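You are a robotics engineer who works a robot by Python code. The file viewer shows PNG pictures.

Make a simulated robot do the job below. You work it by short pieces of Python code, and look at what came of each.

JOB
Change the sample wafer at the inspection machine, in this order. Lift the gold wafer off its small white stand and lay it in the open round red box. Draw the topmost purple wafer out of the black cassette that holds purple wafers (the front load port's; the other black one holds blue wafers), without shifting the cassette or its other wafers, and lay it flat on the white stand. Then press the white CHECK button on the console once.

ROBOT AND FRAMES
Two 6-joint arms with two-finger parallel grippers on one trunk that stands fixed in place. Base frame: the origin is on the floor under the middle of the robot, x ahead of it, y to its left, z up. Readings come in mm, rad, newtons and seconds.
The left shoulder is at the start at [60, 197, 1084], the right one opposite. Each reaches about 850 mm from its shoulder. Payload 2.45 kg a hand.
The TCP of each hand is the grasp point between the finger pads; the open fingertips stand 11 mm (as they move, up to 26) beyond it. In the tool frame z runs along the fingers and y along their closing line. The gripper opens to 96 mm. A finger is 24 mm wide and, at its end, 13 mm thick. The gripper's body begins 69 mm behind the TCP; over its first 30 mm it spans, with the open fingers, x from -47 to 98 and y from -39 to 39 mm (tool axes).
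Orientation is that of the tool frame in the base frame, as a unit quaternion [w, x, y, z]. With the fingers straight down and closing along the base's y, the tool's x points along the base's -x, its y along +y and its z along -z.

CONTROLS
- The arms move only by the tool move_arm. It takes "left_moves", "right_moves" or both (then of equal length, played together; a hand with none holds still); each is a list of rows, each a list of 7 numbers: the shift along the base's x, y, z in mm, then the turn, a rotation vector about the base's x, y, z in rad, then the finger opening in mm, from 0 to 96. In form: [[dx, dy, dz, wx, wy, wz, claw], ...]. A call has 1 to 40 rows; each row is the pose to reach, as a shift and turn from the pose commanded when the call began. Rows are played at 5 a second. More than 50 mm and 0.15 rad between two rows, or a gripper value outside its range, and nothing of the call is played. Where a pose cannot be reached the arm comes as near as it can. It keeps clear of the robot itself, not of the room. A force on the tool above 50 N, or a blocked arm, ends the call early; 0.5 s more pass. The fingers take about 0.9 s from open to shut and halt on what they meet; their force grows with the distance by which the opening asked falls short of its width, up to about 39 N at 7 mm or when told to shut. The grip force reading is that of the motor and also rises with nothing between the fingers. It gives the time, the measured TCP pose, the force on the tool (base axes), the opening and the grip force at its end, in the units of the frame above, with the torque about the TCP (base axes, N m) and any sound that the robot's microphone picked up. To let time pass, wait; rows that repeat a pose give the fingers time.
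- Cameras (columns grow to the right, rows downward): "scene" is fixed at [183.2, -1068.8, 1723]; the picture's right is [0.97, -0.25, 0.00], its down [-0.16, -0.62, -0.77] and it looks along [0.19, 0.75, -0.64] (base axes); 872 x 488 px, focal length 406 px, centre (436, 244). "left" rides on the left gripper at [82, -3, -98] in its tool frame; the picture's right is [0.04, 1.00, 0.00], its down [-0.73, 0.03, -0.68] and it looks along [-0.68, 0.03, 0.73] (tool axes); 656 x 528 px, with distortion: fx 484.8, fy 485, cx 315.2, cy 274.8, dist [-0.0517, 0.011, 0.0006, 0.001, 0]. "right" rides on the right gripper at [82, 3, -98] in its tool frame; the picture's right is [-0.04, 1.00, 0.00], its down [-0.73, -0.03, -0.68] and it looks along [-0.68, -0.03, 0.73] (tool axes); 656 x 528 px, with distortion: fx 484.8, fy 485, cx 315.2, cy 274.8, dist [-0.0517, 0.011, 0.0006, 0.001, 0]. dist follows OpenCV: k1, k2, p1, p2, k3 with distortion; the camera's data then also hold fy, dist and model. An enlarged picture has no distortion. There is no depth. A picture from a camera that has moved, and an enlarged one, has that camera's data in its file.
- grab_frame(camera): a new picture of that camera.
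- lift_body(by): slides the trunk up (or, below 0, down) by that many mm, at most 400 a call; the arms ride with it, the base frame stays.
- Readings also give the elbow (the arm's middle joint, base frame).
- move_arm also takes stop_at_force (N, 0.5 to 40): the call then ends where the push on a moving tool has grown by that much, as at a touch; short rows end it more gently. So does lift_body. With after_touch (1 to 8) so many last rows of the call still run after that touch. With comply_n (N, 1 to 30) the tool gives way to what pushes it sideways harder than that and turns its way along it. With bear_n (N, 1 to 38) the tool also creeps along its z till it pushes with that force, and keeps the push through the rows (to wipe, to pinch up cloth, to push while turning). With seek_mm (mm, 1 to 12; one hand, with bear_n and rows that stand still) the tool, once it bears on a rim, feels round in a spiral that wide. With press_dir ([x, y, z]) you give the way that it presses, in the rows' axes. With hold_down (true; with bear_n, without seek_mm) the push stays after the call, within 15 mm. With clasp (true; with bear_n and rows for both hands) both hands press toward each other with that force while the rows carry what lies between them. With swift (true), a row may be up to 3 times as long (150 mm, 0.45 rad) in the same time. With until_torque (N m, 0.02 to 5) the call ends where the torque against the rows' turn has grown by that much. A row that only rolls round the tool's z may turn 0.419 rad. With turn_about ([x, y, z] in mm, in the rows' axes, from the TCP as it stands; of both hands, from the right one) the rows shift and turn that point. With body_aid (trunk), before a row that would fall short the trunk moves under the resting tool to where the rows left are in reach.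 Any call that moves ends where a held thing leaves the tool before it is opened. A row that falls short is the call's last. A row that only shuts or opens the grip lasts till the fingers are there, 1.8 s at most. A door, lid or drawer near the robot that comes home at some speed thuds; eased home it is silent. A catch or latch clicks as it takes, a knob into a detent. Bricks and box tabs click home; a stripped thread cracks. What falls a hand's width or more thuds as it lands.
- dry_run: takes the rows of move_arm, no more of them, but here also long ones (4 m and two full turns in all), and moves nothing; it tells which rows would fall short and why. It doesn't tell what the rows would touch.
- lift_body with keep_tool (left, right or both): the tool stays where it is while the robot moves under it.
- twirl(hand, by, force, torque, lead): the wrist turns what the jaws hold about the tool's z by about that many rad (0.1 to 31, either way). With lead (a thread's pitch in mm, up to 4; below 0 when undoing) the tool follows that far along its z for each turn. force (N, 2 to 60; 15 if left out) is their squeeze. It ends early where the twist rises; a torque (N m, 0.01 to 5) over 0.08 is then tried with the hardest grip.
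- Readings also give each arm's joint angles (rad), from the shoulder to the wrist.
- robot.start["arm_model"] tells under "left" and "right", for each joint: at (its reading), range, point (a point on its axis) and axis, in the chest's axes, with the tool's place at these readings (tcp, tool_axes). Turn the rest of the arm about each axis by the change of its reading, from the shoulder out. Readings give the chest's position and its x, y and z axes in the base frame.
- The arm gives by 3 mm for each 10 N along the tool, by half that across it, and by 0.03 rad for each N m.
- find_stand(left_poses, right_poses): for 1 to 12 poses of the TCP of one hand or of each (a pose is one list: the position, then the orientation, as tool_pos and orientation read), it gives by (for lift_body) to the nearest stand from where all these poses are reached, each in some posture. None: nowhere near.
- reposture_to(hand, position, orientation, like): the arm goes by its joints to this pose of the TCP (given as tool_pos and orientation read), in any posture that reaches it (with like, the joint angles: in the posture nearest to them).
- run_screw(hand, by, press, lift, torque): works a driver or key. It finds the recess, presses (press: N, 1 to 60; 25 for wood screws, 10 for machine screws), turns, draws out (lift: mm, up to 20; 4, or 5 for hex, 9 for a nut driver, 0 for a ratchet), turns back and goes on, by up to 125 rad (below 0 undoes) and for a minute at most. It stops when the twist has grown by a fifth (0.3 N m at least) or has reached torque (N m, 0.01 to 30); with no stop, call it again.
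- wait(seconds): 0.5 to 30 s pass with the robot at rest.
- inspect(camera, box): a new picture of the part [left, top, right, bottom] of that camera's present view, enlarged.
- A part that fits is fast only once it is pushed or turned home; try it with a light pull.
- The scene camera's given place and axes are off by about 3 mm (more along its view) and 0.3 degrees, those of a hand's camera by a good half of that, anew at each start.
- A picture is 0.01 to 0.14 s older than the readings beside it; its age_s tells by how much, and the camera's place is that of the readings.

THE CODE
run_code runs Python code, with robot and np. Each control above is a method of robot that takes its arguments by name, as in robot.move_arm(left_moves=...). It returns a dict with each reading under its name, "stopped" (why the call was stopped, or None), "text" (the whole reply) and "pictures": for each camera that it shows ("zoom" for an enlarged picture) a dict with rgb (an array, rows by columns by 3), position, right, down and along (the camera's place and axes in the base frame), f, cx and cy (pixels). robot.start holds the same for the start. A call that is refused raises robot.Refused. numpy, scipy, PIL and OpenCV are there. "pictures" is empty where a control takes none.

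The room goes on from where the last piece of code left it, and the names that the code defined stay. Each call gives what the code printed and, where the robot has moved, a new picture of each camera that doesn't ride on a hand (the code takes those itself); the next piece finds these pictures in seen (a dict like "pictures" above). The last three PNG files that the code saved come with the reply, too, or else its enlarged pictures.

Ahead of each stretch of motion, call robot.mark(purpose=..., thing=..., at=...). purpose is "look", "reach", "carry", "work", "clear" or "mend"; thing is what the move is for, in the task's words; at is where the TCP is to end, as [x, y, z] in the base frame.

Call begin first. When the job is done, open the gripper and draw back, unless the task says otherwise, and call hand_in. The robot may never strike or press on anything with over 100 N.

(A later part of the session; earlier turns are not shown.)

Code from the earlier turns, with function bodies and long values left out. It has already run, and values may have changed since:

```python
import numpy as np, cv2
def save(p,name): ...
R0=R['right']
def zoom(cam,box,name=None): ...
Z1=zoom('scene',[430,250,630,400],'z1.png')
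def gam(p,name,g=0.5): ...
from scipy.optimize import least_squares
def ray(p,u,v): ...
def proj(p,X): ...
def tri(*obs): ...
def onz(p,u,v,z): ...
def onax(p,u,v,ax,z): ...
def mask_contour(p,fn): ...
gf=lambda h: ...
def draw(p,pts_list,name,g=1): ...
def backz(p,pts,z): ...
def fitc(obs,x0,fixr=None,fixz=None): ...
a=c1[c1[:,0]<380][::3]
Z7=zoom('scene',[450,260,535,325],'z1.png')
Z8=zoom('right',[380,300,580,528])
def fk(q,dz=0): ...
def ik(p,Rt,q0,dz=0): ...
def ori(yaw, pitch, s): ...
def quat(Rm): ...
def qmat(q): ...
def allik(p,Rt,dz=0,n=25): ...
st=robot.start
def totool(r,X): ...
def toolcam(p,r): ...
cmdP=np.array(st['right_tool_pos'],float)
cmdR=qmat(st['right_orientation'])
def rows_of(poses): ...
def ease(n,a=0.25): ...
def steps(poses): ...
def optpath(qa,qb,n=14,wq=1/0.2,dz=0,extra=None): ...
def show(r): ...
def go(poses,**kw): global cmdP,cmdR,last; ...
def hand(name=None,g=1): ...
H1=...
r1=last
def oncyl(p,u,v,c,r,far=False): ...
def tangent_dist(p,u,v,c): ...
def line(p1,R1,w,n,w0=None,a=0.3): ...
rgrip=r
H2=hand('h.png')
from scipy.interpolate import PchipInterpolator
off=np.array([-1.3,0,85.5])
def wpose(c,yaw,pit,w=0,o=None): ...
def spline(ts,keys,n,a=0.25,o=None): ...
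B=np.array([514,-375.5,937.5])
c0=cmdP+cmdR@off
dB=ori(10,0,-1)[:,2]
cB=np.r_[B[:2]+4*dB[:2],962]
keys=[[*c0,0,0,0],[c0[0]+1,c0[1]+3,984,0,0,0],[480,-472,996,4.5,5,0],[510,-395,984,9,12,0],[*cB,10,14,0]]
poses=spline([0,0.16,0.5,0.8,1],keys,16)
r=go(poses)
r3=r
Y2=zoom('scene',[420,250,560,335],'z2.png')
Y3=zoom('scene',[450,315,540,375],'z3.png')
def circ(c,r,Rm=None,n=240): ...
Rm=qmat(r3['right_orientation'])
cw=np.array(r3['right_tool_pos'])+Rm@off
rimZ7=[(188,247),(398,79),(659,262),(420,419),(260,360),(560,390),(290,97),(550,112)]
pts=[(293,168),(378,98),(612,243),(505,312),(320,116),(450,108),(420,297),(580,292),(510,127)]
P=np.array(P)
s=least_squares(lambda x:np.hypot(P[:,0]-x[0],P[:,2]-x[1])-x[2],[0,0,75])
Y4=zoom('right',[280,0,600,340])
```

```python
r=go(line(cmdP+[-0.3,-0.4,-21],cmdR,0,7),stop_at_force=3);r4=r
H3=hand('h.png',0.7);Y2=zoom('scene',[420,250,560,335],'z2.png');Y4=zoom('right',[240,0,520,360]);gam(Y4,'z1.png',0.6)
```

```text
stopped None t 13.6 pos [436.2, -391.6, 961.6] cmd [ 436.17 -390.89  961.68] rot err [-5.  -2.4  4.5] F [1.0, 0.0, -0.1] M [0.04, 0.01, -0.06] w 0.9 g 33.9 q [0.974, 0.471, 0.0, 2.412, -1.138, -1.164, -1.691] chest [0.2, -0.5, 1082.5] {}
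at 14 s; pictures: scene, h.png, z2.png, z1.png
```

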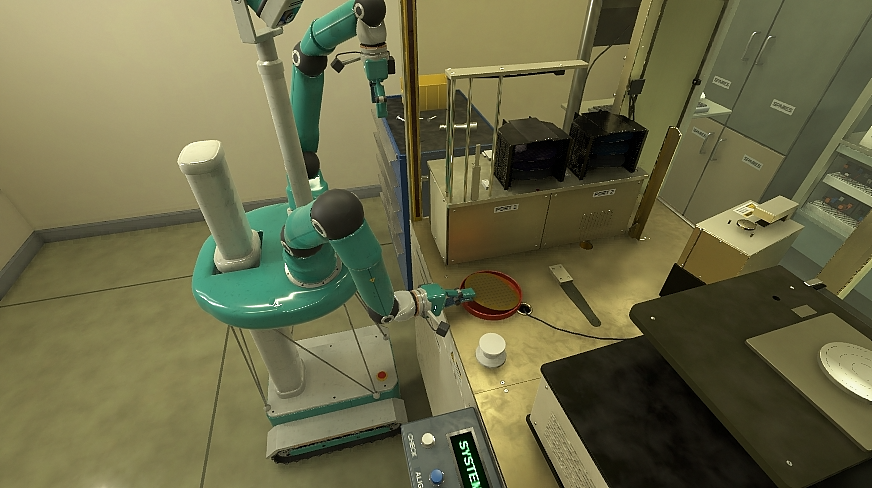

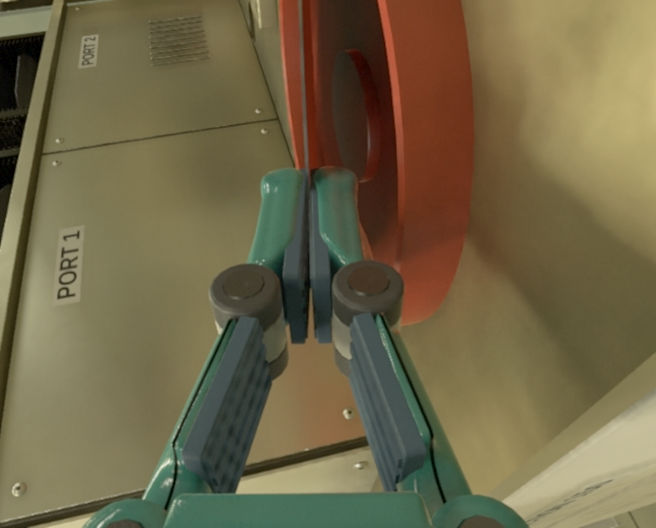

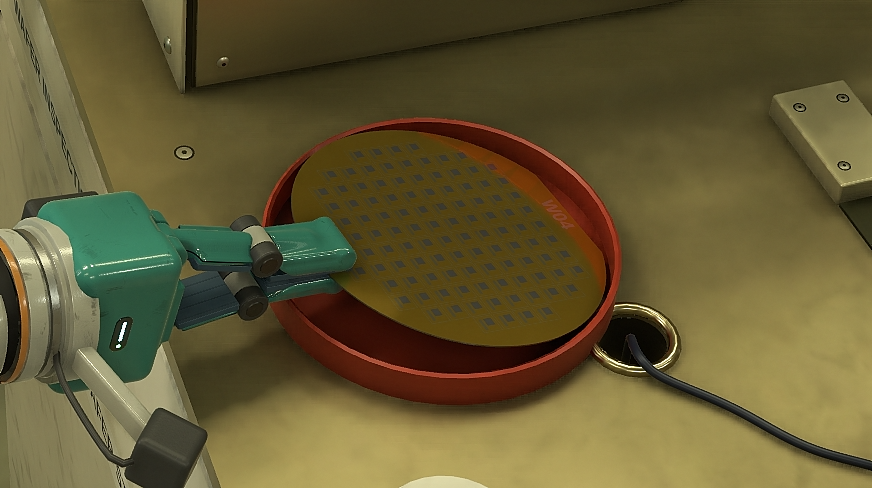

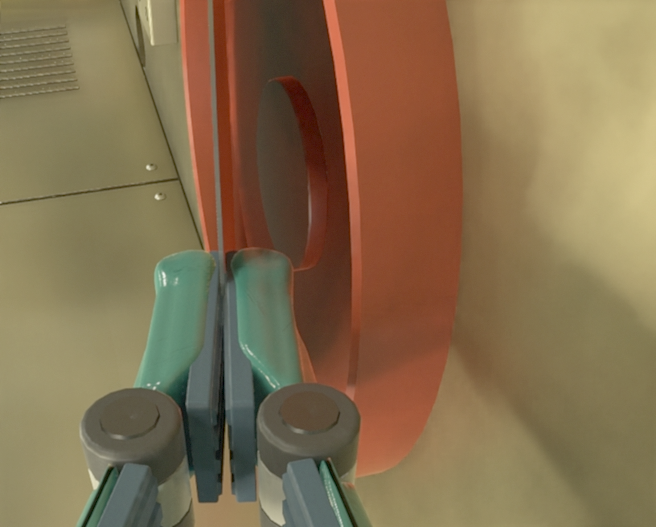

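```python
C=cmdP+cmdR@np.array([0,7,10.5])
def relpose(phi,s,dz=0,w=14):
    Rm=ori(10,phi,-1);return (C+[0,0,dz]-Rm@np.array([0,7,10.5+s]),Rm,w)
poses=[(cmdP,cmdR,14)]+[relpose(14+35*t,7*max(0,(t-0.55)/0.45),-1.5*t) for t in ease(11,0.2)]
print(steps(poses),robot.dry_run(right_moves=rows_of(poses))['text'])
r=go(poses);r5=r
Y2=zoom('scene',[420,250,560,335],'z2.png');Y4=zoom('right',[160,0,520,360]);gam(Y4,'z1.png',0.6)
```

```text
(np.float64(1.468955881060666), 0.06941650434068365) every row is in reach
stopped None t 16.9 pos [437.1, -388.7, 969.5] cmd [ 438.43 -390.49  968.65] rot err [-2.   1.9  0.2] F [0.3, -0.3, 1.2] M [0.0, 0.01, 0.04] w 14.2 g 0.9 q [0.67, 0.169, 0.0, 2.29, -1.585, -0.283, -0.857] chest [0.2, -0.6, 1082.5] {}
at 17 s; pictures: scene, z2.png, z1.png
```

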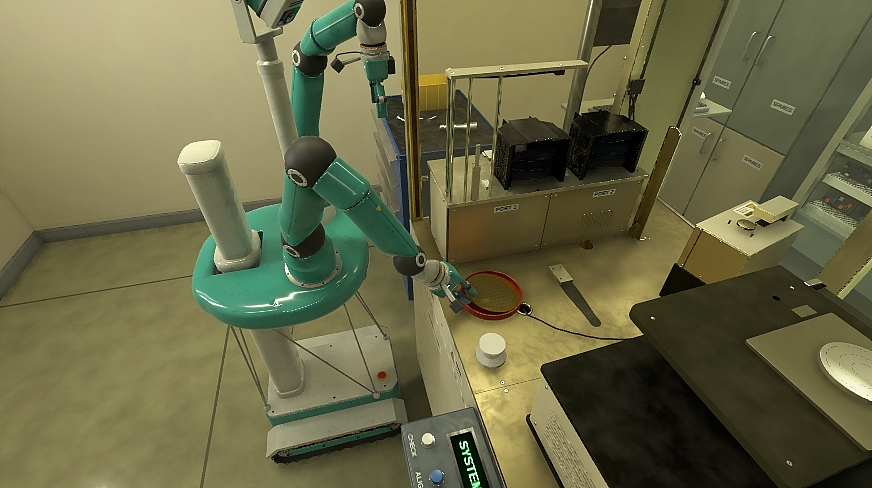

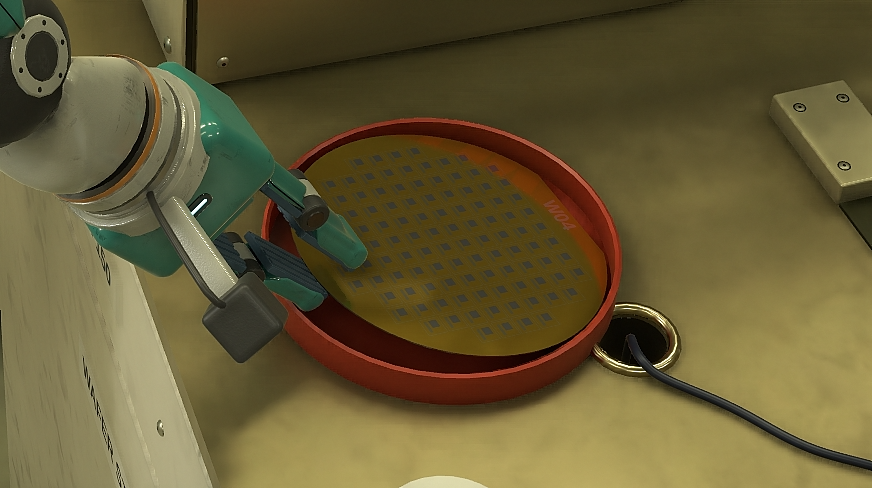

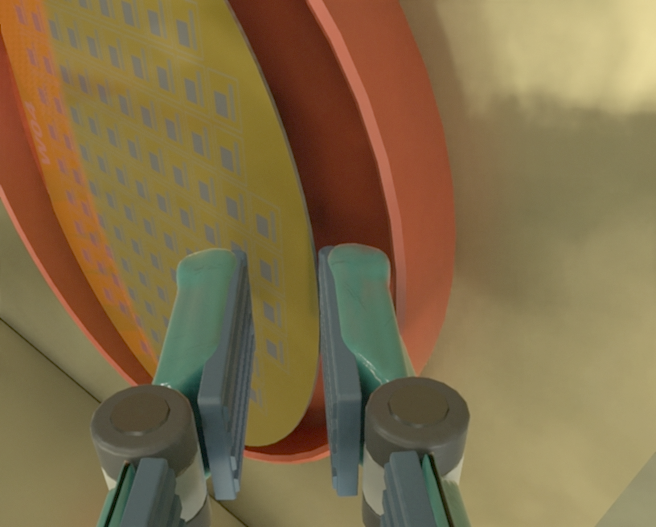

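```python
poses=[relpose(49,s,dz) for s,dz in [(8.5,-2.3),(10.5,-3),(12.5,-3.5),(15,-3.5),(19,-3),(25,-1),(30,2)]]
robot.mark(purpose='clear',thing='gold wafer',at=[float(x) for x in poses[-1][0].round()])
r=go(poses);print(r['text'][-300:])
Y2=zoom('scene',[420,250,560,335],'z2.png');H=hand('h.png',0.7)
```

```text
stopped None t 18.8 pos [423.6, -392.0, 989.9] cmd [ 423.57 -393.11  989.51] rot err [-2.   1.9  0.2] F [-0.1, 0.4, -0.3] M [-0.01, 0.0, -0.03] w 14.2 g 0.0 q [0.688, 0.087, 0.0, 2.307, -1.805, -0.304, -0.642] chest [0.2, -0.5, 1082.5] {}
88, 0.087, 0.0, 2.307, -1.805, -0.304, -0.642]
right_elbow: [111.6, -347.0, 1377.3]
right joints allow a turn about the tool's z of: [3.665, -2.269]
trunk travel left (down, up): [-559.0, 31.0]
chest position: [0.2, -0.5, 1082.5]
chest axes: [[1.0, 0.0, -0.0004], [0.0, 1.0, 0.0], [0.0004, 0.0, 1.0]]
at 19 s; pictures: scene, z2.png, h.png
```

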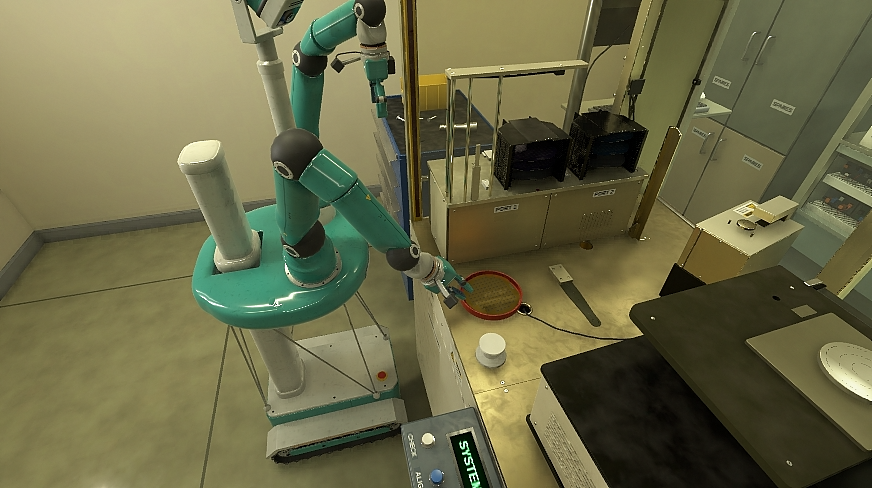

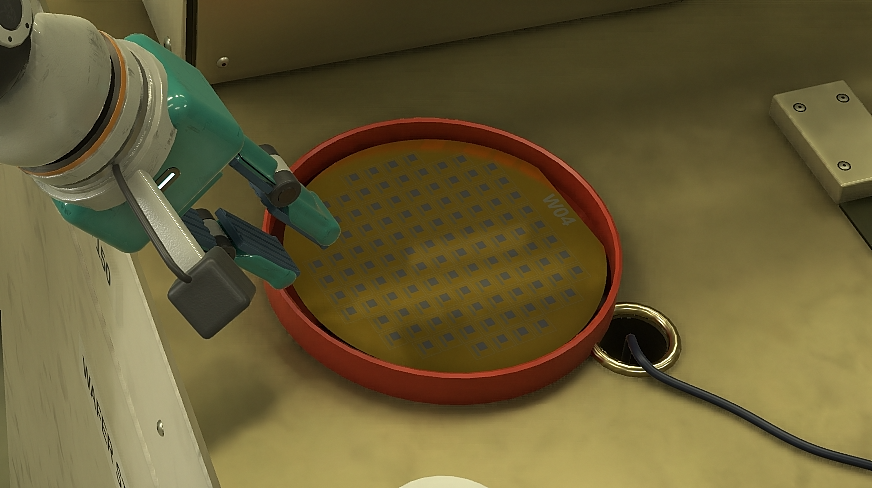

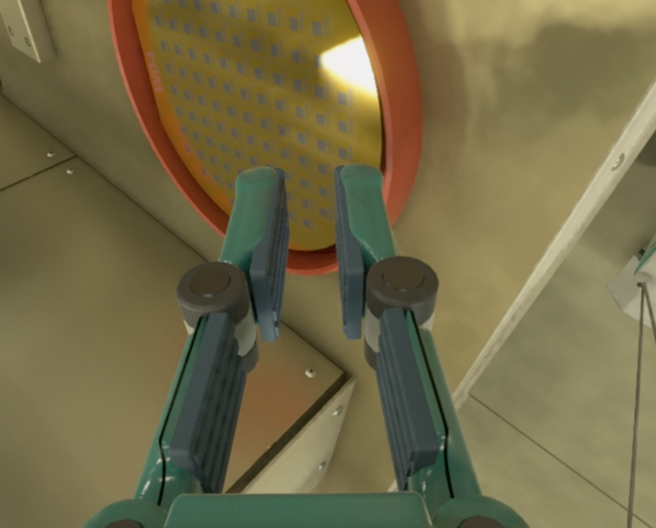

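```python
W=np.array([684.3,-143,1220.3]);YW=62
Rw=ori(YW,0,-1);Pw=W-127*Rw[:,2]
keys=[[*cmdP,10,49,14],[485,-385,1090,28,30,14],[572,-328,1195,52,7,14],[*Pw,YW,0,14]]
poses=spline([0,0.33,0.72,1],keys,18,o=np.zeros(3))
def sim(poses,k=2):
    q=np.array(last['right_joint angles'])
    for i,(p,Rm,w) in enumerate(poses):
        q,e=ik(p,Rm,q);pts=fk(q)[2]
        if i%k==0 or i==len(poses)-1: print(i,p.round(),q,round(e,1),'el',pts[3].round(),'wr',pts[5].round())
sim(poses);print(steps(poses),robot.dry_run(right_moves=rows_of(poses))['text'])
```

```text
0 [ 425. -393.  992.] [ 0.69  0.09  0.    2.3  -1.81 -0.32 -0.64] 0.0 el [ 111. -351. 1380.] wr [ 281. -420. 1158.]
2 [ 436. -393. 1013.] [ 0.7   0.08  0.    2.25 -1.88 -0.41 -0.61] 0.0 el [ 107. -349. 1381.] wr [ 284. -430. 1169.]
4 [ 460. -390. 1053.] [ 0.71  0.09  0.    2.14 -1.94 -0.61 -0.59] 0.0 el [ 108. -351. 1380.] wr [ 296. -452. 1187.]
6 [ 489. -384. 1096.] [ 0.71  0.14  0.    1.98 -1.97 -0.83 -0.58] 0.0 el [ 121. -360. 1373.] wr [ 320. -479. 1203.]
8 [ 523. -368. 1142.] [ 0.67  0.23  0.    1.79 -1.96 -1.06 -0.56] 0.0 el [ 147. -372. 1359.] wr [ 360. -500. 1215.]
10 [ 557. -342. 1182.] [ 0.6   0.35  0.    1.59 -1.92 -1.25 -0.52] 0.0 el [ 182. -380. 1340.] wr [ 412. -505. 1221.]
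12 [ 587. -312. 1205.] [ 0.52  0.46  0.    1.42 -1.88 -1.34 -0.46] 0.0 el [ 216. -380. 1320.] wr [ 461. -493. 1222.]
14 [ 612. -277. 1217.] [ 0.44  0.54  0.    1.31 -1.85 -1.38 -0.42] 0.0 el [ 244. -371. 1306.] wr [ 501. -469. 1222.]
16 [ 623. -258. 1220.] [ 0.4   0.58  0.    1.27 -1.84 -1.38 -0.4 ] 0.0 el [ 257. -365. 1300.] wr [ 519. -453. 1221.]
17 [ 625. -255. 1220.] [ 0.39  0.59  0.    1.26 -1.84 -1.37 -0.4 ] 0.0 el [ 258. -364. 1299.] wr [ 521. -451. 1220.]
(np.float64(30.42588096560588), 0.1225048859510366) every row is in reach
at 19 s; pictures: scene
```

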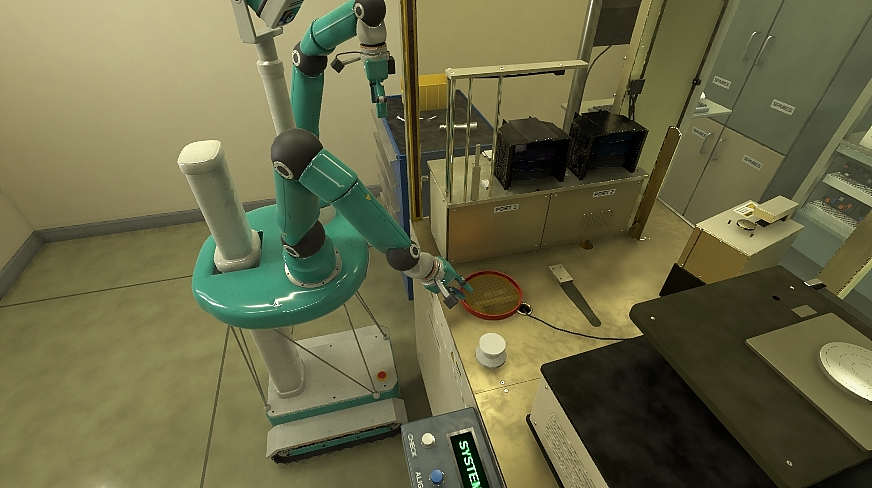

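```python
Zc0=zoom('scene',[480,110,590,200])
robot.mark(purpose='reach',thing='topmost purple wafer',at=[float(x) for x in (W-83*Rw[:,2]).round()])
r=go(poses);r6=r
H6=hand('h.png',0.55);Y5=zoom('right',[160,0,480,300]);gam(Y5,'z1.png',0.5);Y6=zoom('scene',[460,110,590,220]);gam(Y6,'z2.png',0.55)
```

```text
stopped None t 22.6 pos [625.2, -253.7, 1220.9] cmd [ 624.68 -255.13 1220.3 ] rot err [ 0.3  1.4 -1.3] F [-0.2, -0.1, -0.6] M [-0.01, 0.0, 0.0] w 14.2 g 0.0 q [0.393, 0.583, 0.0, 1.267, -1.836, -1.372, -0.403] chest [0.4, -0.5, 1082.5] {}
at 23 s; pictures: scene, h.png, z1.png, z2.png
```

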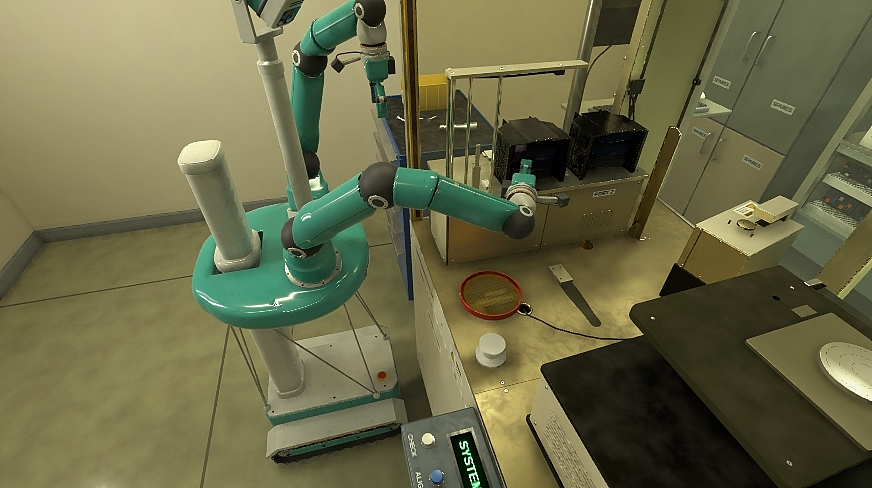

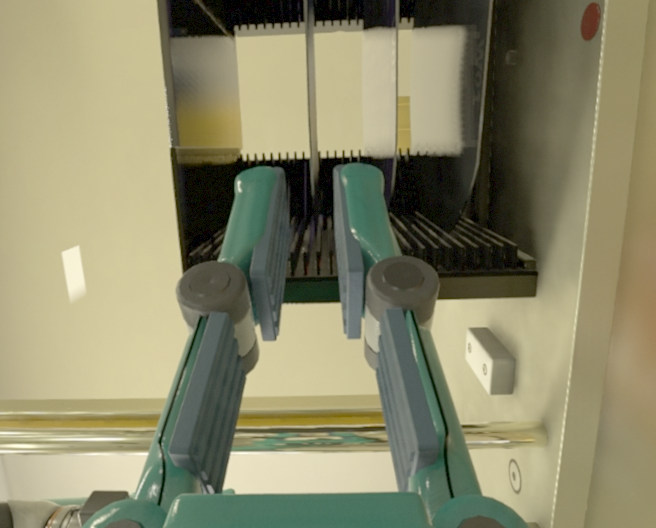

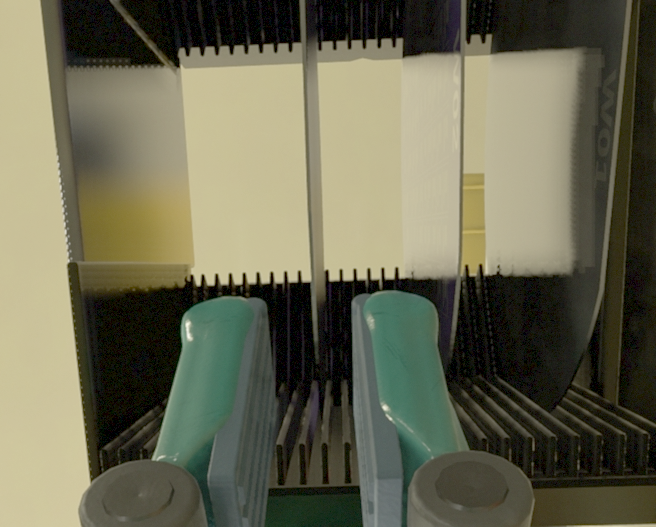

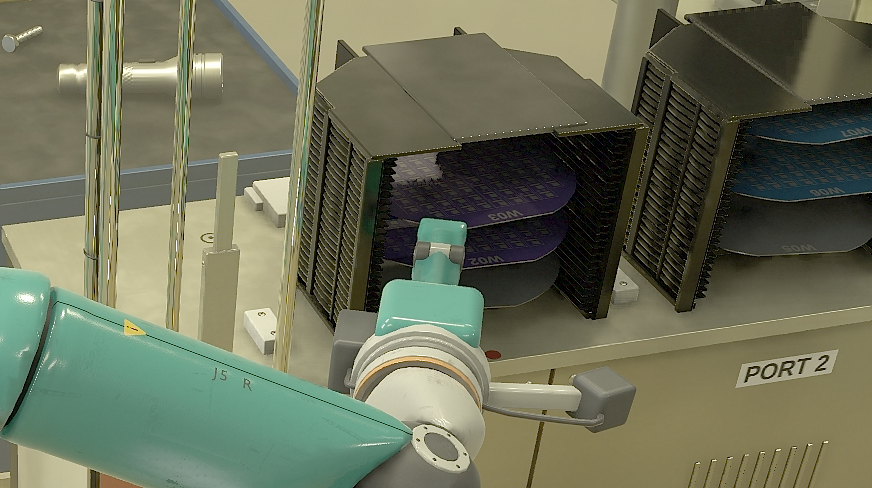

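```python
Y7=zoom('right',[255,0,375,96]);gam(Y7,'z1.png',0.5)
Y8=zoom('right',[255,120,375,216]);gam(Y8,'z2.png',0.5)
Y9=zoom('right',[255,195,375,291]);gam(Y9,'z3.png',0.45)
```

```text
at 23 s; pictures: z1.png, z2.png, z3.png
```

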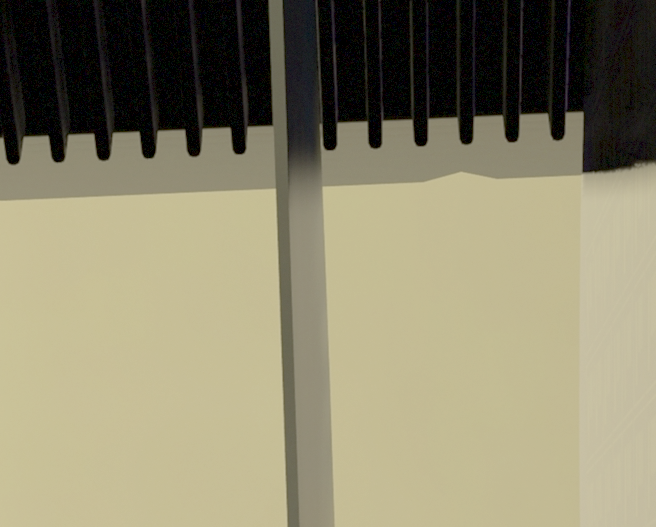

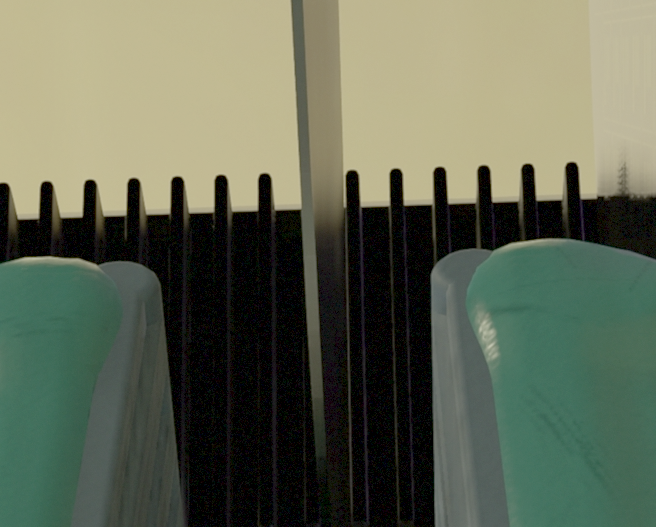

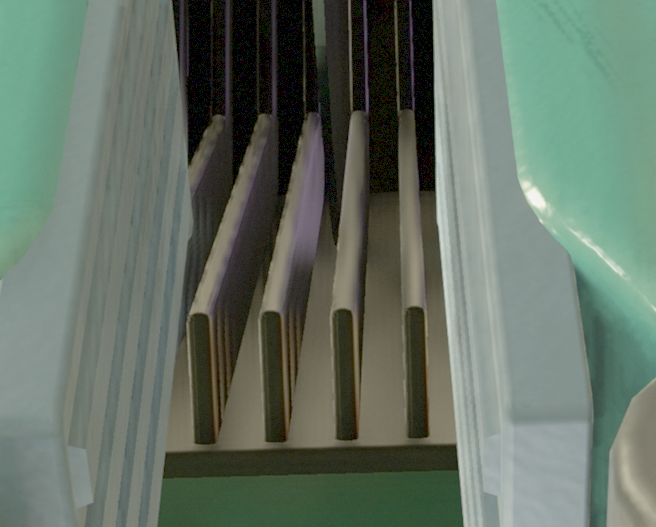

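```python
print('front edge',oncyl(Y7,277,40,W,73),oncyl(Y7,293,500,W,75),oncyl(Y8,301,80,W,75),oncyl(Y8,314,330,W,75),oncyl(Y9,320,30,W,75))
print('back underside',oncyl(Y7,328,350,W,75,True),oncyl(Y8,341,80,W,75,True))
print('back teeth',[oncyl(Y8,u,v,W,75,True) for u,v in [(265,180),(352,177)]],[oncyl(Y7,u,v,W,75,True) for u,v in [(239,148),(330,145)]])
print('front teeth',[onax(Y9,u,v,1,-209) for u,v in [(270,320),(343,318),(275,438),(347,437)]])
print('W02',oncyl(Y5,461,200,W,75))
Yt=toolcam(Y9,r6);print('finger mid',onax(Yt,192,228,0,-11.5),onax(Yt,438,222,0,-11.5))
Yt=toolcam(Y8,r6);print('finger mid',onax(Yt,162,290,0,11.5),onax(Yt,431,280,0,11.5))
print('red dot',tri((H6,591,21),(Z8,198,264)),onz(H6,591,21,1140))
```

```text
front edge [ 694.2  -215.33 1222.36] [ 668.97 -216.42 1222.4 ] [ 655.63 -212.3  1222.49] [ 640.03 -203.54 1222.5 ] [ 632.07 -196.82 1222.52]
back underside [ 701.14  -69.92 1222.22] [ 659.75  -72.13 1222.16]
back teeth [array([ 649.19,  -76.73, 1230.96]), array([ 649.16,  -76.74, 1221.22])] [array([ 720.46,  -77.29, 1230.95]), array([ 720.37,  -77.24, 1221.15])]
front teeth [array([ 614.35, -209.  , 1226.2 ]), array([ 614.33, -209.  , 1221.37]), array([ 606.27, -209.  , 1226.2 ]), array([ 606.19, -209.  , 1221.38])]
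W02 [ 661.87 -214.57 1193.92]
finger mid [-11.5   -8.44  19.94] [-11.5    5.66  19.8 ]
finger mid [11.5  -8.31 19.63] [11.5   5.57 19.7 ]
red dot (array([ 684. , -231.9, 1142.3]), [0.8, 0.8]) [ 684.38 -229.06 1140.  ]
at 23 s; pictures: none, as the robot has not moved
```

```python
g=robot.grab_frame(camera='right');print({k:v for k,v in g.items() if k!='pictures'})
for n,p,rr in [('R0',R0,st),('H1',H1,r1),('H2',H2,rgrip),('H3',H3,r4),('H6',H6,r6),('Y5',Y5,r6),('Y8',Y8,r6),('now',g['pictures']['right'],r6)]:
    t=toolcam(p,rr);print(n,p['position'],t['position'],(t['along']*1000).round(1),(t['right']*1000).round(1),p['f'],p['cx'],p['cy'])
gam(g['pictures']['right'],'h.png',0.55)
```

```text
{'stopped': None, 'text': 'taken', 'taken': ''}
R0 [ 202.4 -332.6 1425.3] [ 80.82   2.73 -96.62] [-678.5  -28.7  734. ] [-40.4 999.2   1.8] 484.8 315.2 274.8
H1 [ 226.4 -635.2  962.6] [ 83.51   4.94 -98.91] [-678.2  -25.8  734.6] [-38.  999.3   0. ] 484.8 315.2 274.8
H2 [ 265.5 -634.3  961.5] [ 81.42   4.17 -99.93] [-675.9  -25.8  736.5] [-38.9 999.3  -0.7] 484.8 315.2 274.8
H3 [ 356.2 -488.5  983.1] [ 81.22   2.63 -98.23] [-678.6  -28.9  733.8] [-41.4 999.    1.1] 484.8 315.2 274.8
H6 [ 650.5 -380.3 1217.5] [ 81.9    3.32 -99.8 ] [-676.3  -28.   736.1] [-39.9 999.3   1.3] 484.8 315.2 274.8
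Y5 [ 650.5 -380.3 1217.5] [ 81.9    3.32 -99.8 ] [-676.3  -28.   736.1] [-39.9 999.3   1.3] 834.6 319.9 483.7
Y8 [ 650.5 -380.3 1217.5] [ 81.9    3.32 -99.8 ] [-676.3  -28.   736.1] [-39.9 999.3   1.3] 2633.3 329.6 846.7
now [ 650.5 -380.3 1217.5] [ 81.9    3.32 -99.8 ] [-676.3  -28.   736.1] [-39.9 999.3   1.3] 484.8 315.2 274.8
at 23 s; pictures: h.png
```

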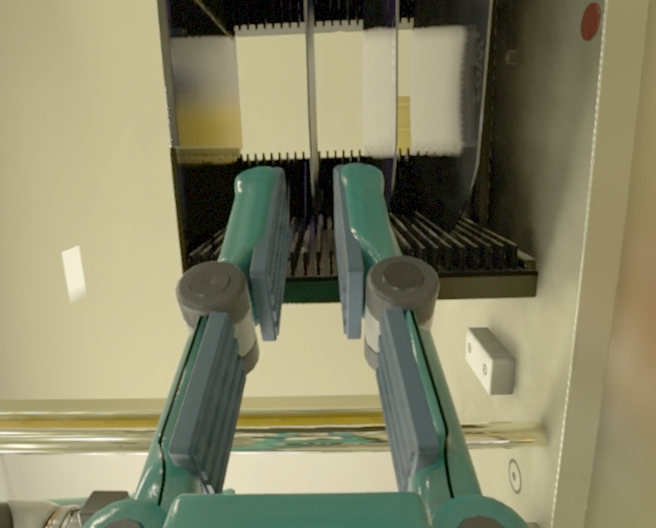

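```python
tgt=cmdP+42*Rw[:,2]+[0,0,1.2]
r=go(line(tgt,Rw,14,7),stop_at_force=4);r7=r
H7=hand('h.png',0.55);Y7=zoom('right',[235,0,395,128]);gam(Y7,'z1.png',0.5);Y8=zoom('right',[215,150,415,380]);gam(Y8,'z2.png',0.45)
```

```text
stopped None t 25.0 pos [646.1, -218.1, 1222.9] cmd [ 644.39 -218.05 1221.5 ] rot err [ 0.3  1.4 -4. ] F [-0.4, 0.0, -0.1] M [0.03, 0.0, -0.03] w 14.2 g 0.0 q [0.311, 0.609, 0.0, 1.26, -1.813, -1.292, -0.403] chest [0.4, -0.6, 1082.5] {}
at 25 s; pictures: scene, h.png, z1.png, z2.png
```

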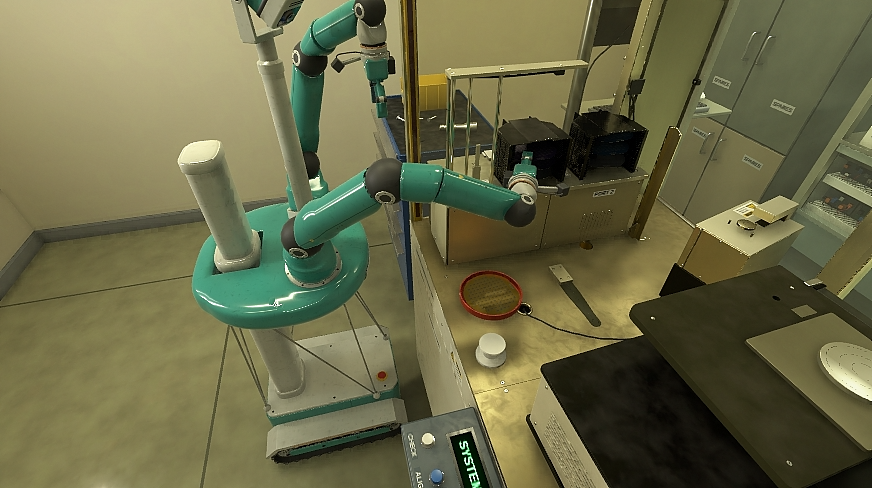

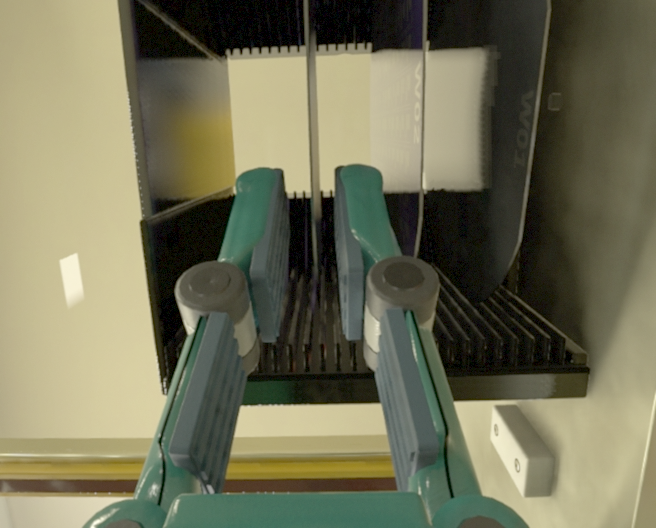

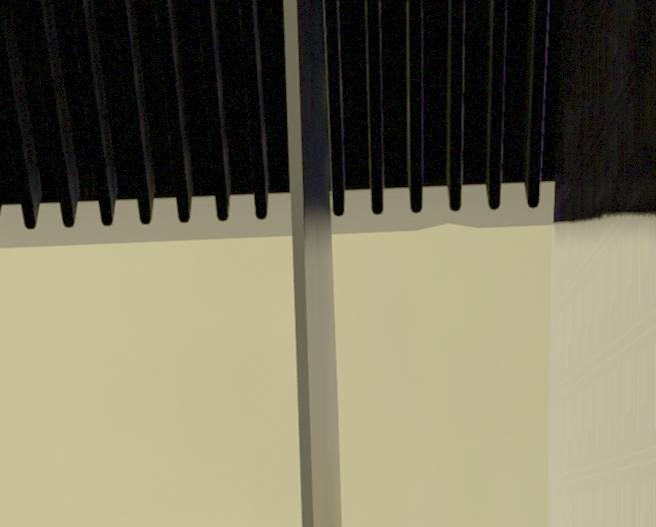

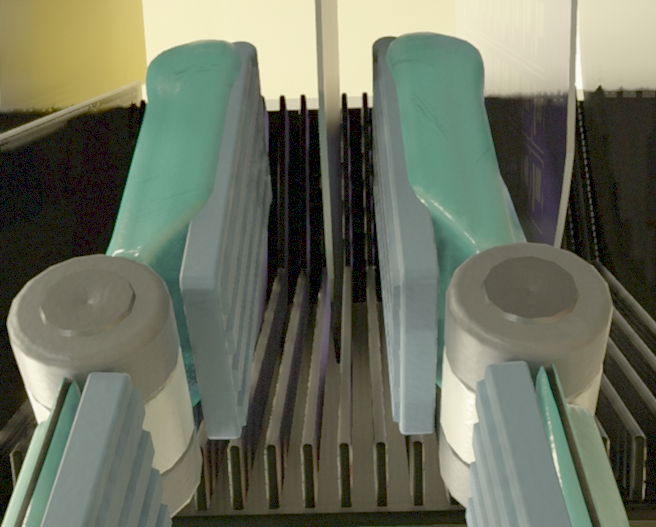

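```python
r=go([(cmdP,cmdR,0)]);r8=r
H8=hand('h.png',0.55);Y7=zoom('right',[235,0,395,128]);gam(Y7,'z1.png',0.5);Y8=zoom('right',[235,290,395,418]);gam(Y8,'z2.png',0.45)
```

```text
stopped None t 26.0 pos [645.1, -217.2, 1221.1] cmd [ 644.39 -218.05 1221.5 ] rot err [ 0.7  2.7 -2.6] F [0.0, 0.2, 0.2] M [-0.02, 0.03, 0.03] w 0.9 g 34.3 q [0.312, 0.607, 0.0, 1.26, -1.815, -1.292, -0.401] chest [0.4, -0.5, 1082.5] {}
at 26 s; pictures: scene, h.png, z1.png, z2.png
```

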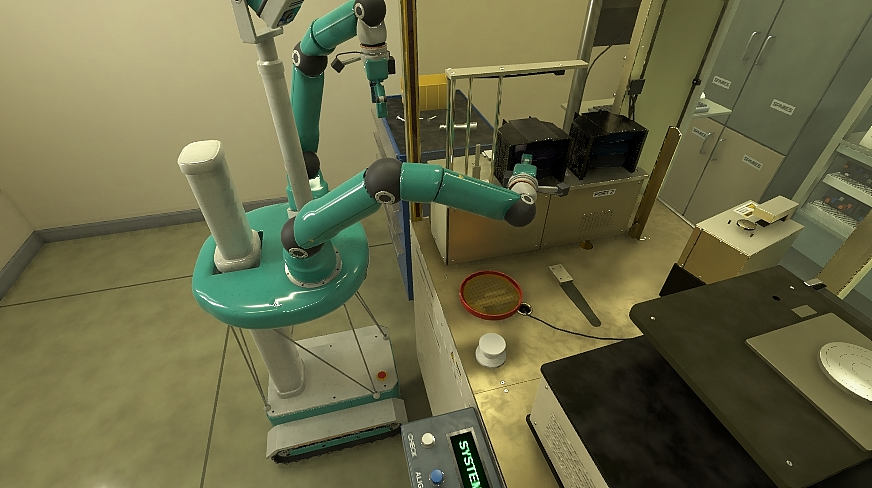

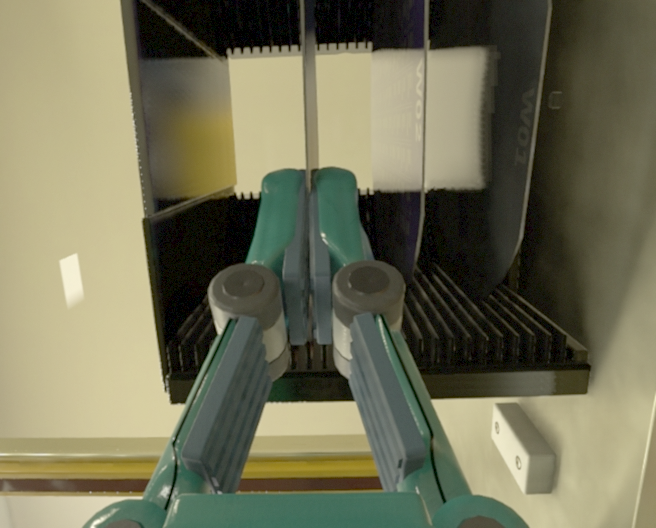

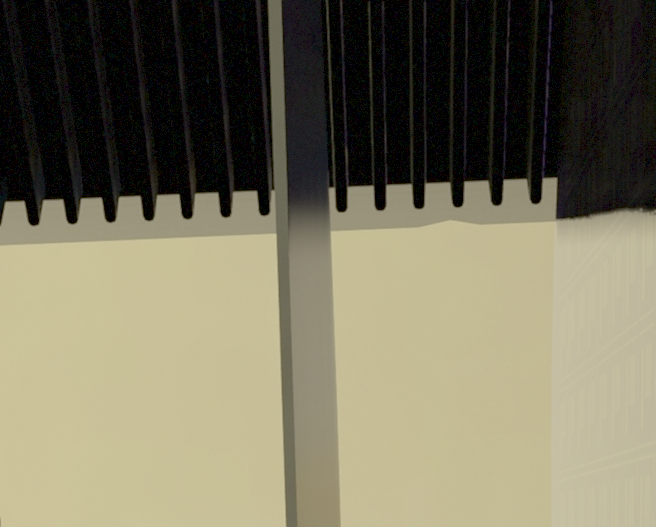

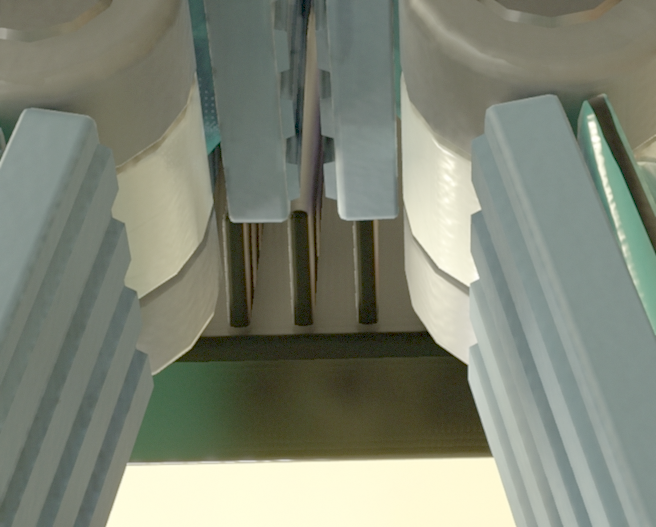

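```python
off=np.array([0,0,84.5])
robot.mark(purpose='carry',thing='topmost purple wafer',at=[366,-552,966])
poses=line(cmdP+[0,-90,0],Rw,0,20,a=0.12)
poses=[(p+[0,0,0.3],Rm,w) for p,Rm,w in poses]
r=go(poses,stop_at_force=3);r9=r
H9=hand('h.png',0.55);Y6=zoom('scene',[480,110,590,200]);gam(Y6,'z2.png',0.55)
```

```text
stopped None t 30.4 pos [643.7, -306.6, 1223.1] cmd [ 644.39 -308.05 1221.8 ] rot err [ 0.7  2.7 -2.6] F [0.5, -0.3, 0.1] M [0.04, 0.0, 0.0] w 0.9 g 34.0 q [0.463, 0.721, 0.0, 0.944, -1.873, -1.489, -0.244] chest [0.4, -0.5, 1082.5] {}
at 30 s; pictures: scene, h.png, z2.png
```

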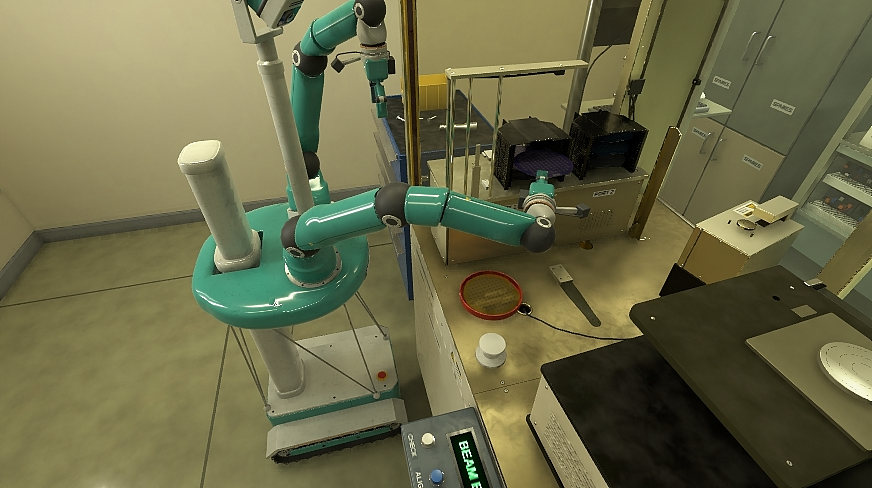

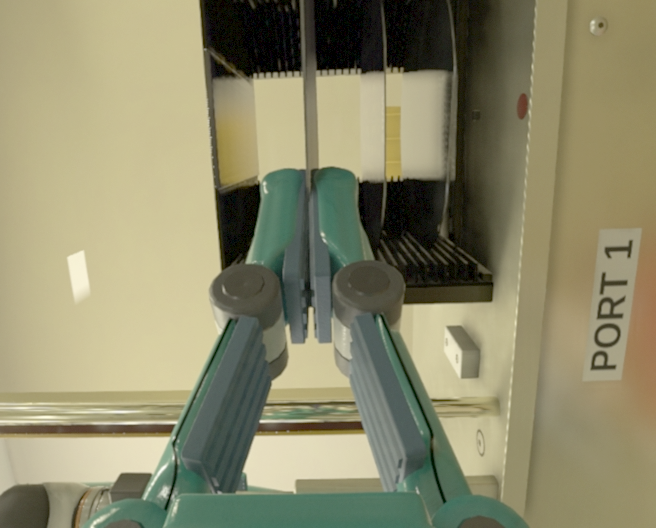

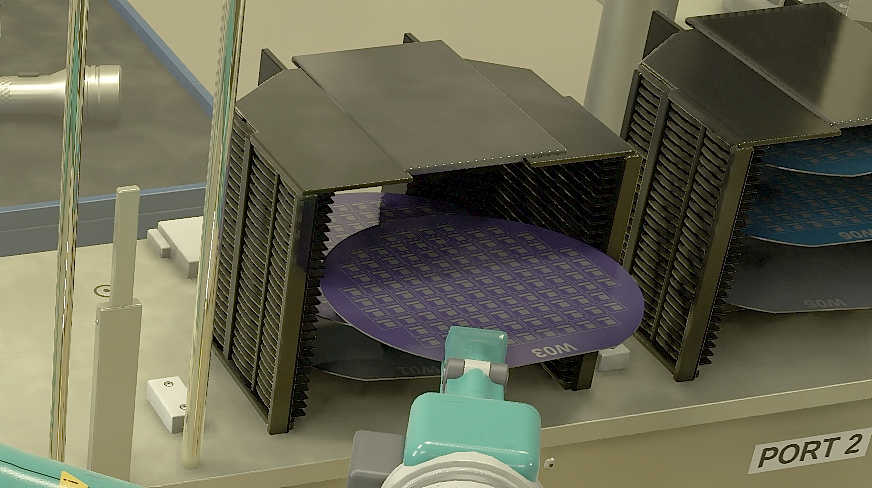

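```python
c0=cmdP+cmdR@off
ST=np.array([450.3,-552,965.])
keys=[[*c0,62,0,0],[c0[0],-285,c0[2],55,0,0],[662,-345,1213,45,0,0],[565,-455,1120,23,0,0],[472,-535,1020,5,0,0],[*ST[:2],977,0,0,0]]
poses=spline([0,0.17,0.33,0.6,0.85,1],keys,26,a=0.2)
sim(poses,3);d=robot.dry_run(right_moves=rows_of(poses))['text'];print(steps(poses),d)
if d.startswith('every'):
    r=go(poses);r10=r
    H10=hand();Y1=zoom('right',[240,0,480,230],'z1.png');Y2=zoom('scene',[410,310,540,390],'z2.png');Y6=zoom('scene',[480,110,590,200]);gam(Y6,'z3.png',0.55)
```

```text
0 [ 644. -309. 1222.] [ 0.47  0.73  0.    0.93 -1.87 -1.49 -0.24] 0.0 el [ 283. -380. 1258.] wr [ 540. -505. 1222.]
3 [ 641. -327. 1222.] [ 0.5   0.71  0.    0.95 -1.86 -1.48 -0.25] 0.0 el [ 276. -386. 1261.] wr [ 528. -518. 1222.]
6 [ 631. -367. 1221.] [ 0.57  0.65  0.    1.04 -1.83 -1.43 -0.3 ] 0.0 el [ 254. -398. 1272.] wr [ 497. -543. 1221.]
9 [ 595. -413. 1210.] [ 0.68  0.51  0.    1.3  -1.77 -1.36 -0.45] 0.0 el [ 211. -407. 1301.] wr [ 433. -565. 1210.]
12 [ 533. -460. 1161.] [ 0.86  0.39  0.    1.63 -1.65 -1.32 -0.73] 0.0 el [ 165. -414. 1320.] wr [ 343. -575. 1161.]
15 [ 468. -500. 1103.] [ 1.05  0.38  0.    1.88 -1.53 -1.34 -1.  ] 0.0 el [ 138. -427. 1318.] wr [ 259. -574. 1103.]
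18 [ 405. -534. 1042.] [ 1.23  0.44  0.    2.02 -1.45 -1.41 -1.25] 0.0 el [ 118. -452. 1297.] wr [ 186. -566. 1042.]
21 [ 374. -549.  997.] [ 1.32  0.54  0.    2.07 -1.39 -1.45 -1.4 ] 0.0 el [ 109. -475. 1269.] wr [ 152. -557.  997.]
24 [ 366. -552.  978.] [ 1.35  0.59  0.    2.07 -1.37 -1.47 -1.45] 0.0 el [ 108. -484. 1255.] wr [ 144. -552.  978.]
25 [ 366. -552.  977.] [ 1.35  0.59  0.    2.07 -1.37 -1.47 -1.45] 0.0 el [ 108. -484. 1254.] wr [ 144. -552.  977.]
(np.float64(33.90141846938169), 0.07189779195998033) every row is in reach
stopped None t 36.0 pos [363.7, -551.4, 977.9] cmd [ 365.8 -552.   977. ] rot err [ 0. -2.  2.] F [-0.5, -0.5, -0.6] M [0.02, 0.03, 0.02] w 0.9 g 34.1 q [1.351, 0.586, 0.0, 2.075, -1.375, -1.47, -1.45] chest [0.1, -0.6, 1082.5] {}
at 36 s; pictures: scene, z1.png, z2.png, z3.png
```

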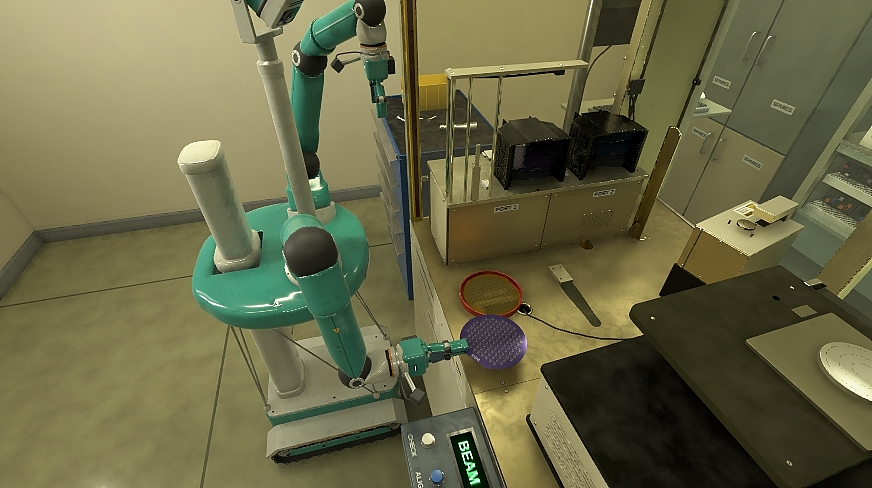

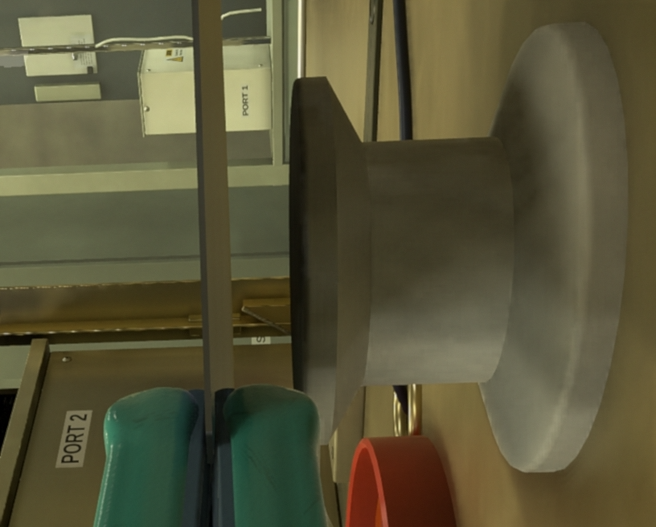

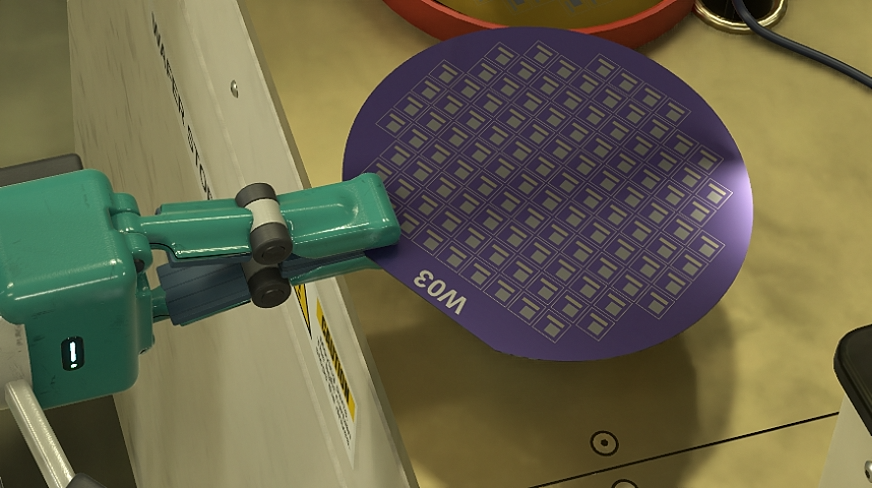

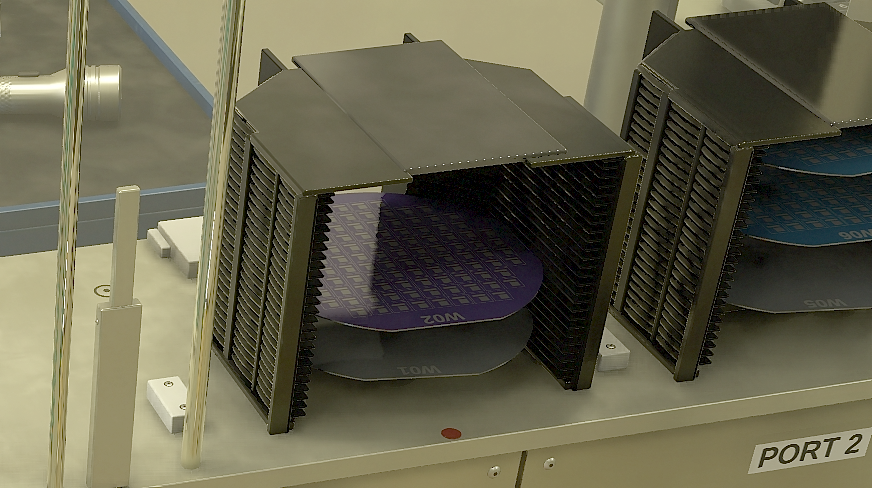

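```python
pts=[(343,170),(530,27),(752,205),(575,361),(400,67),(660,60),(700,320),(730,131)]
print(fitc([(Y2,pts)],[450,-552,977,75],fixz=978))
print('wafer underside',oncyl(Y1,205,200,ST,75),oncyl(Y1,228,200,ST,75,True),'stand top',oncyl(Y1,289,230,ST,30))
print('stand tangent',tangent_dist(Y1,420,140,ST),tangent_dist(Y1,420,384,ST))
Y3=zoom('scene',[390,400,530,488],'z3.png')
```

```text
(array([ 450.06, -553.9 ,  976.85,   74.74]), np.float64(0.21))
wafer underside [ 384.46 -587.92  978.25] [ 523.13 -534.08  977.86] stand top [ 424.58 -567.44  967.41]
stand tangent -17.86258060061298 22.828060726241787
at 36 s; pictures: z3.png
```

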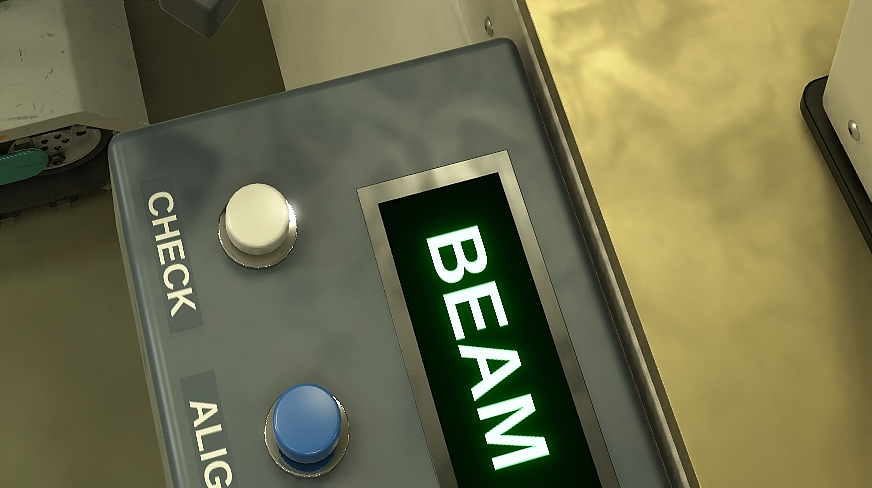

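```python
r=go(line(cmdP+[-0.3,0.4,-10.7],cmdR,0,5),stop_at_force=3)
Y1=zoom('right',[240,0,480,230]);gam(Y1,'z1.png',0.7)
```

```text
stopped None t 37.4 pos [363.7, -551.1, 967.6] cmd [ 365.5 -551.6  966.3] rot err [ 0. -2.  2.] F [-0.2, 0.6, -0.3] M [-0.01, 0.03, 0.0] w 0.9 g 34.1 q [1.353, 0.618, 0.0, 2.065, -1.375, -1.477, -1.473] chest [0.1, -0.6, 1082.5] {}
at 37 s; pictures: scene, z1.png
```

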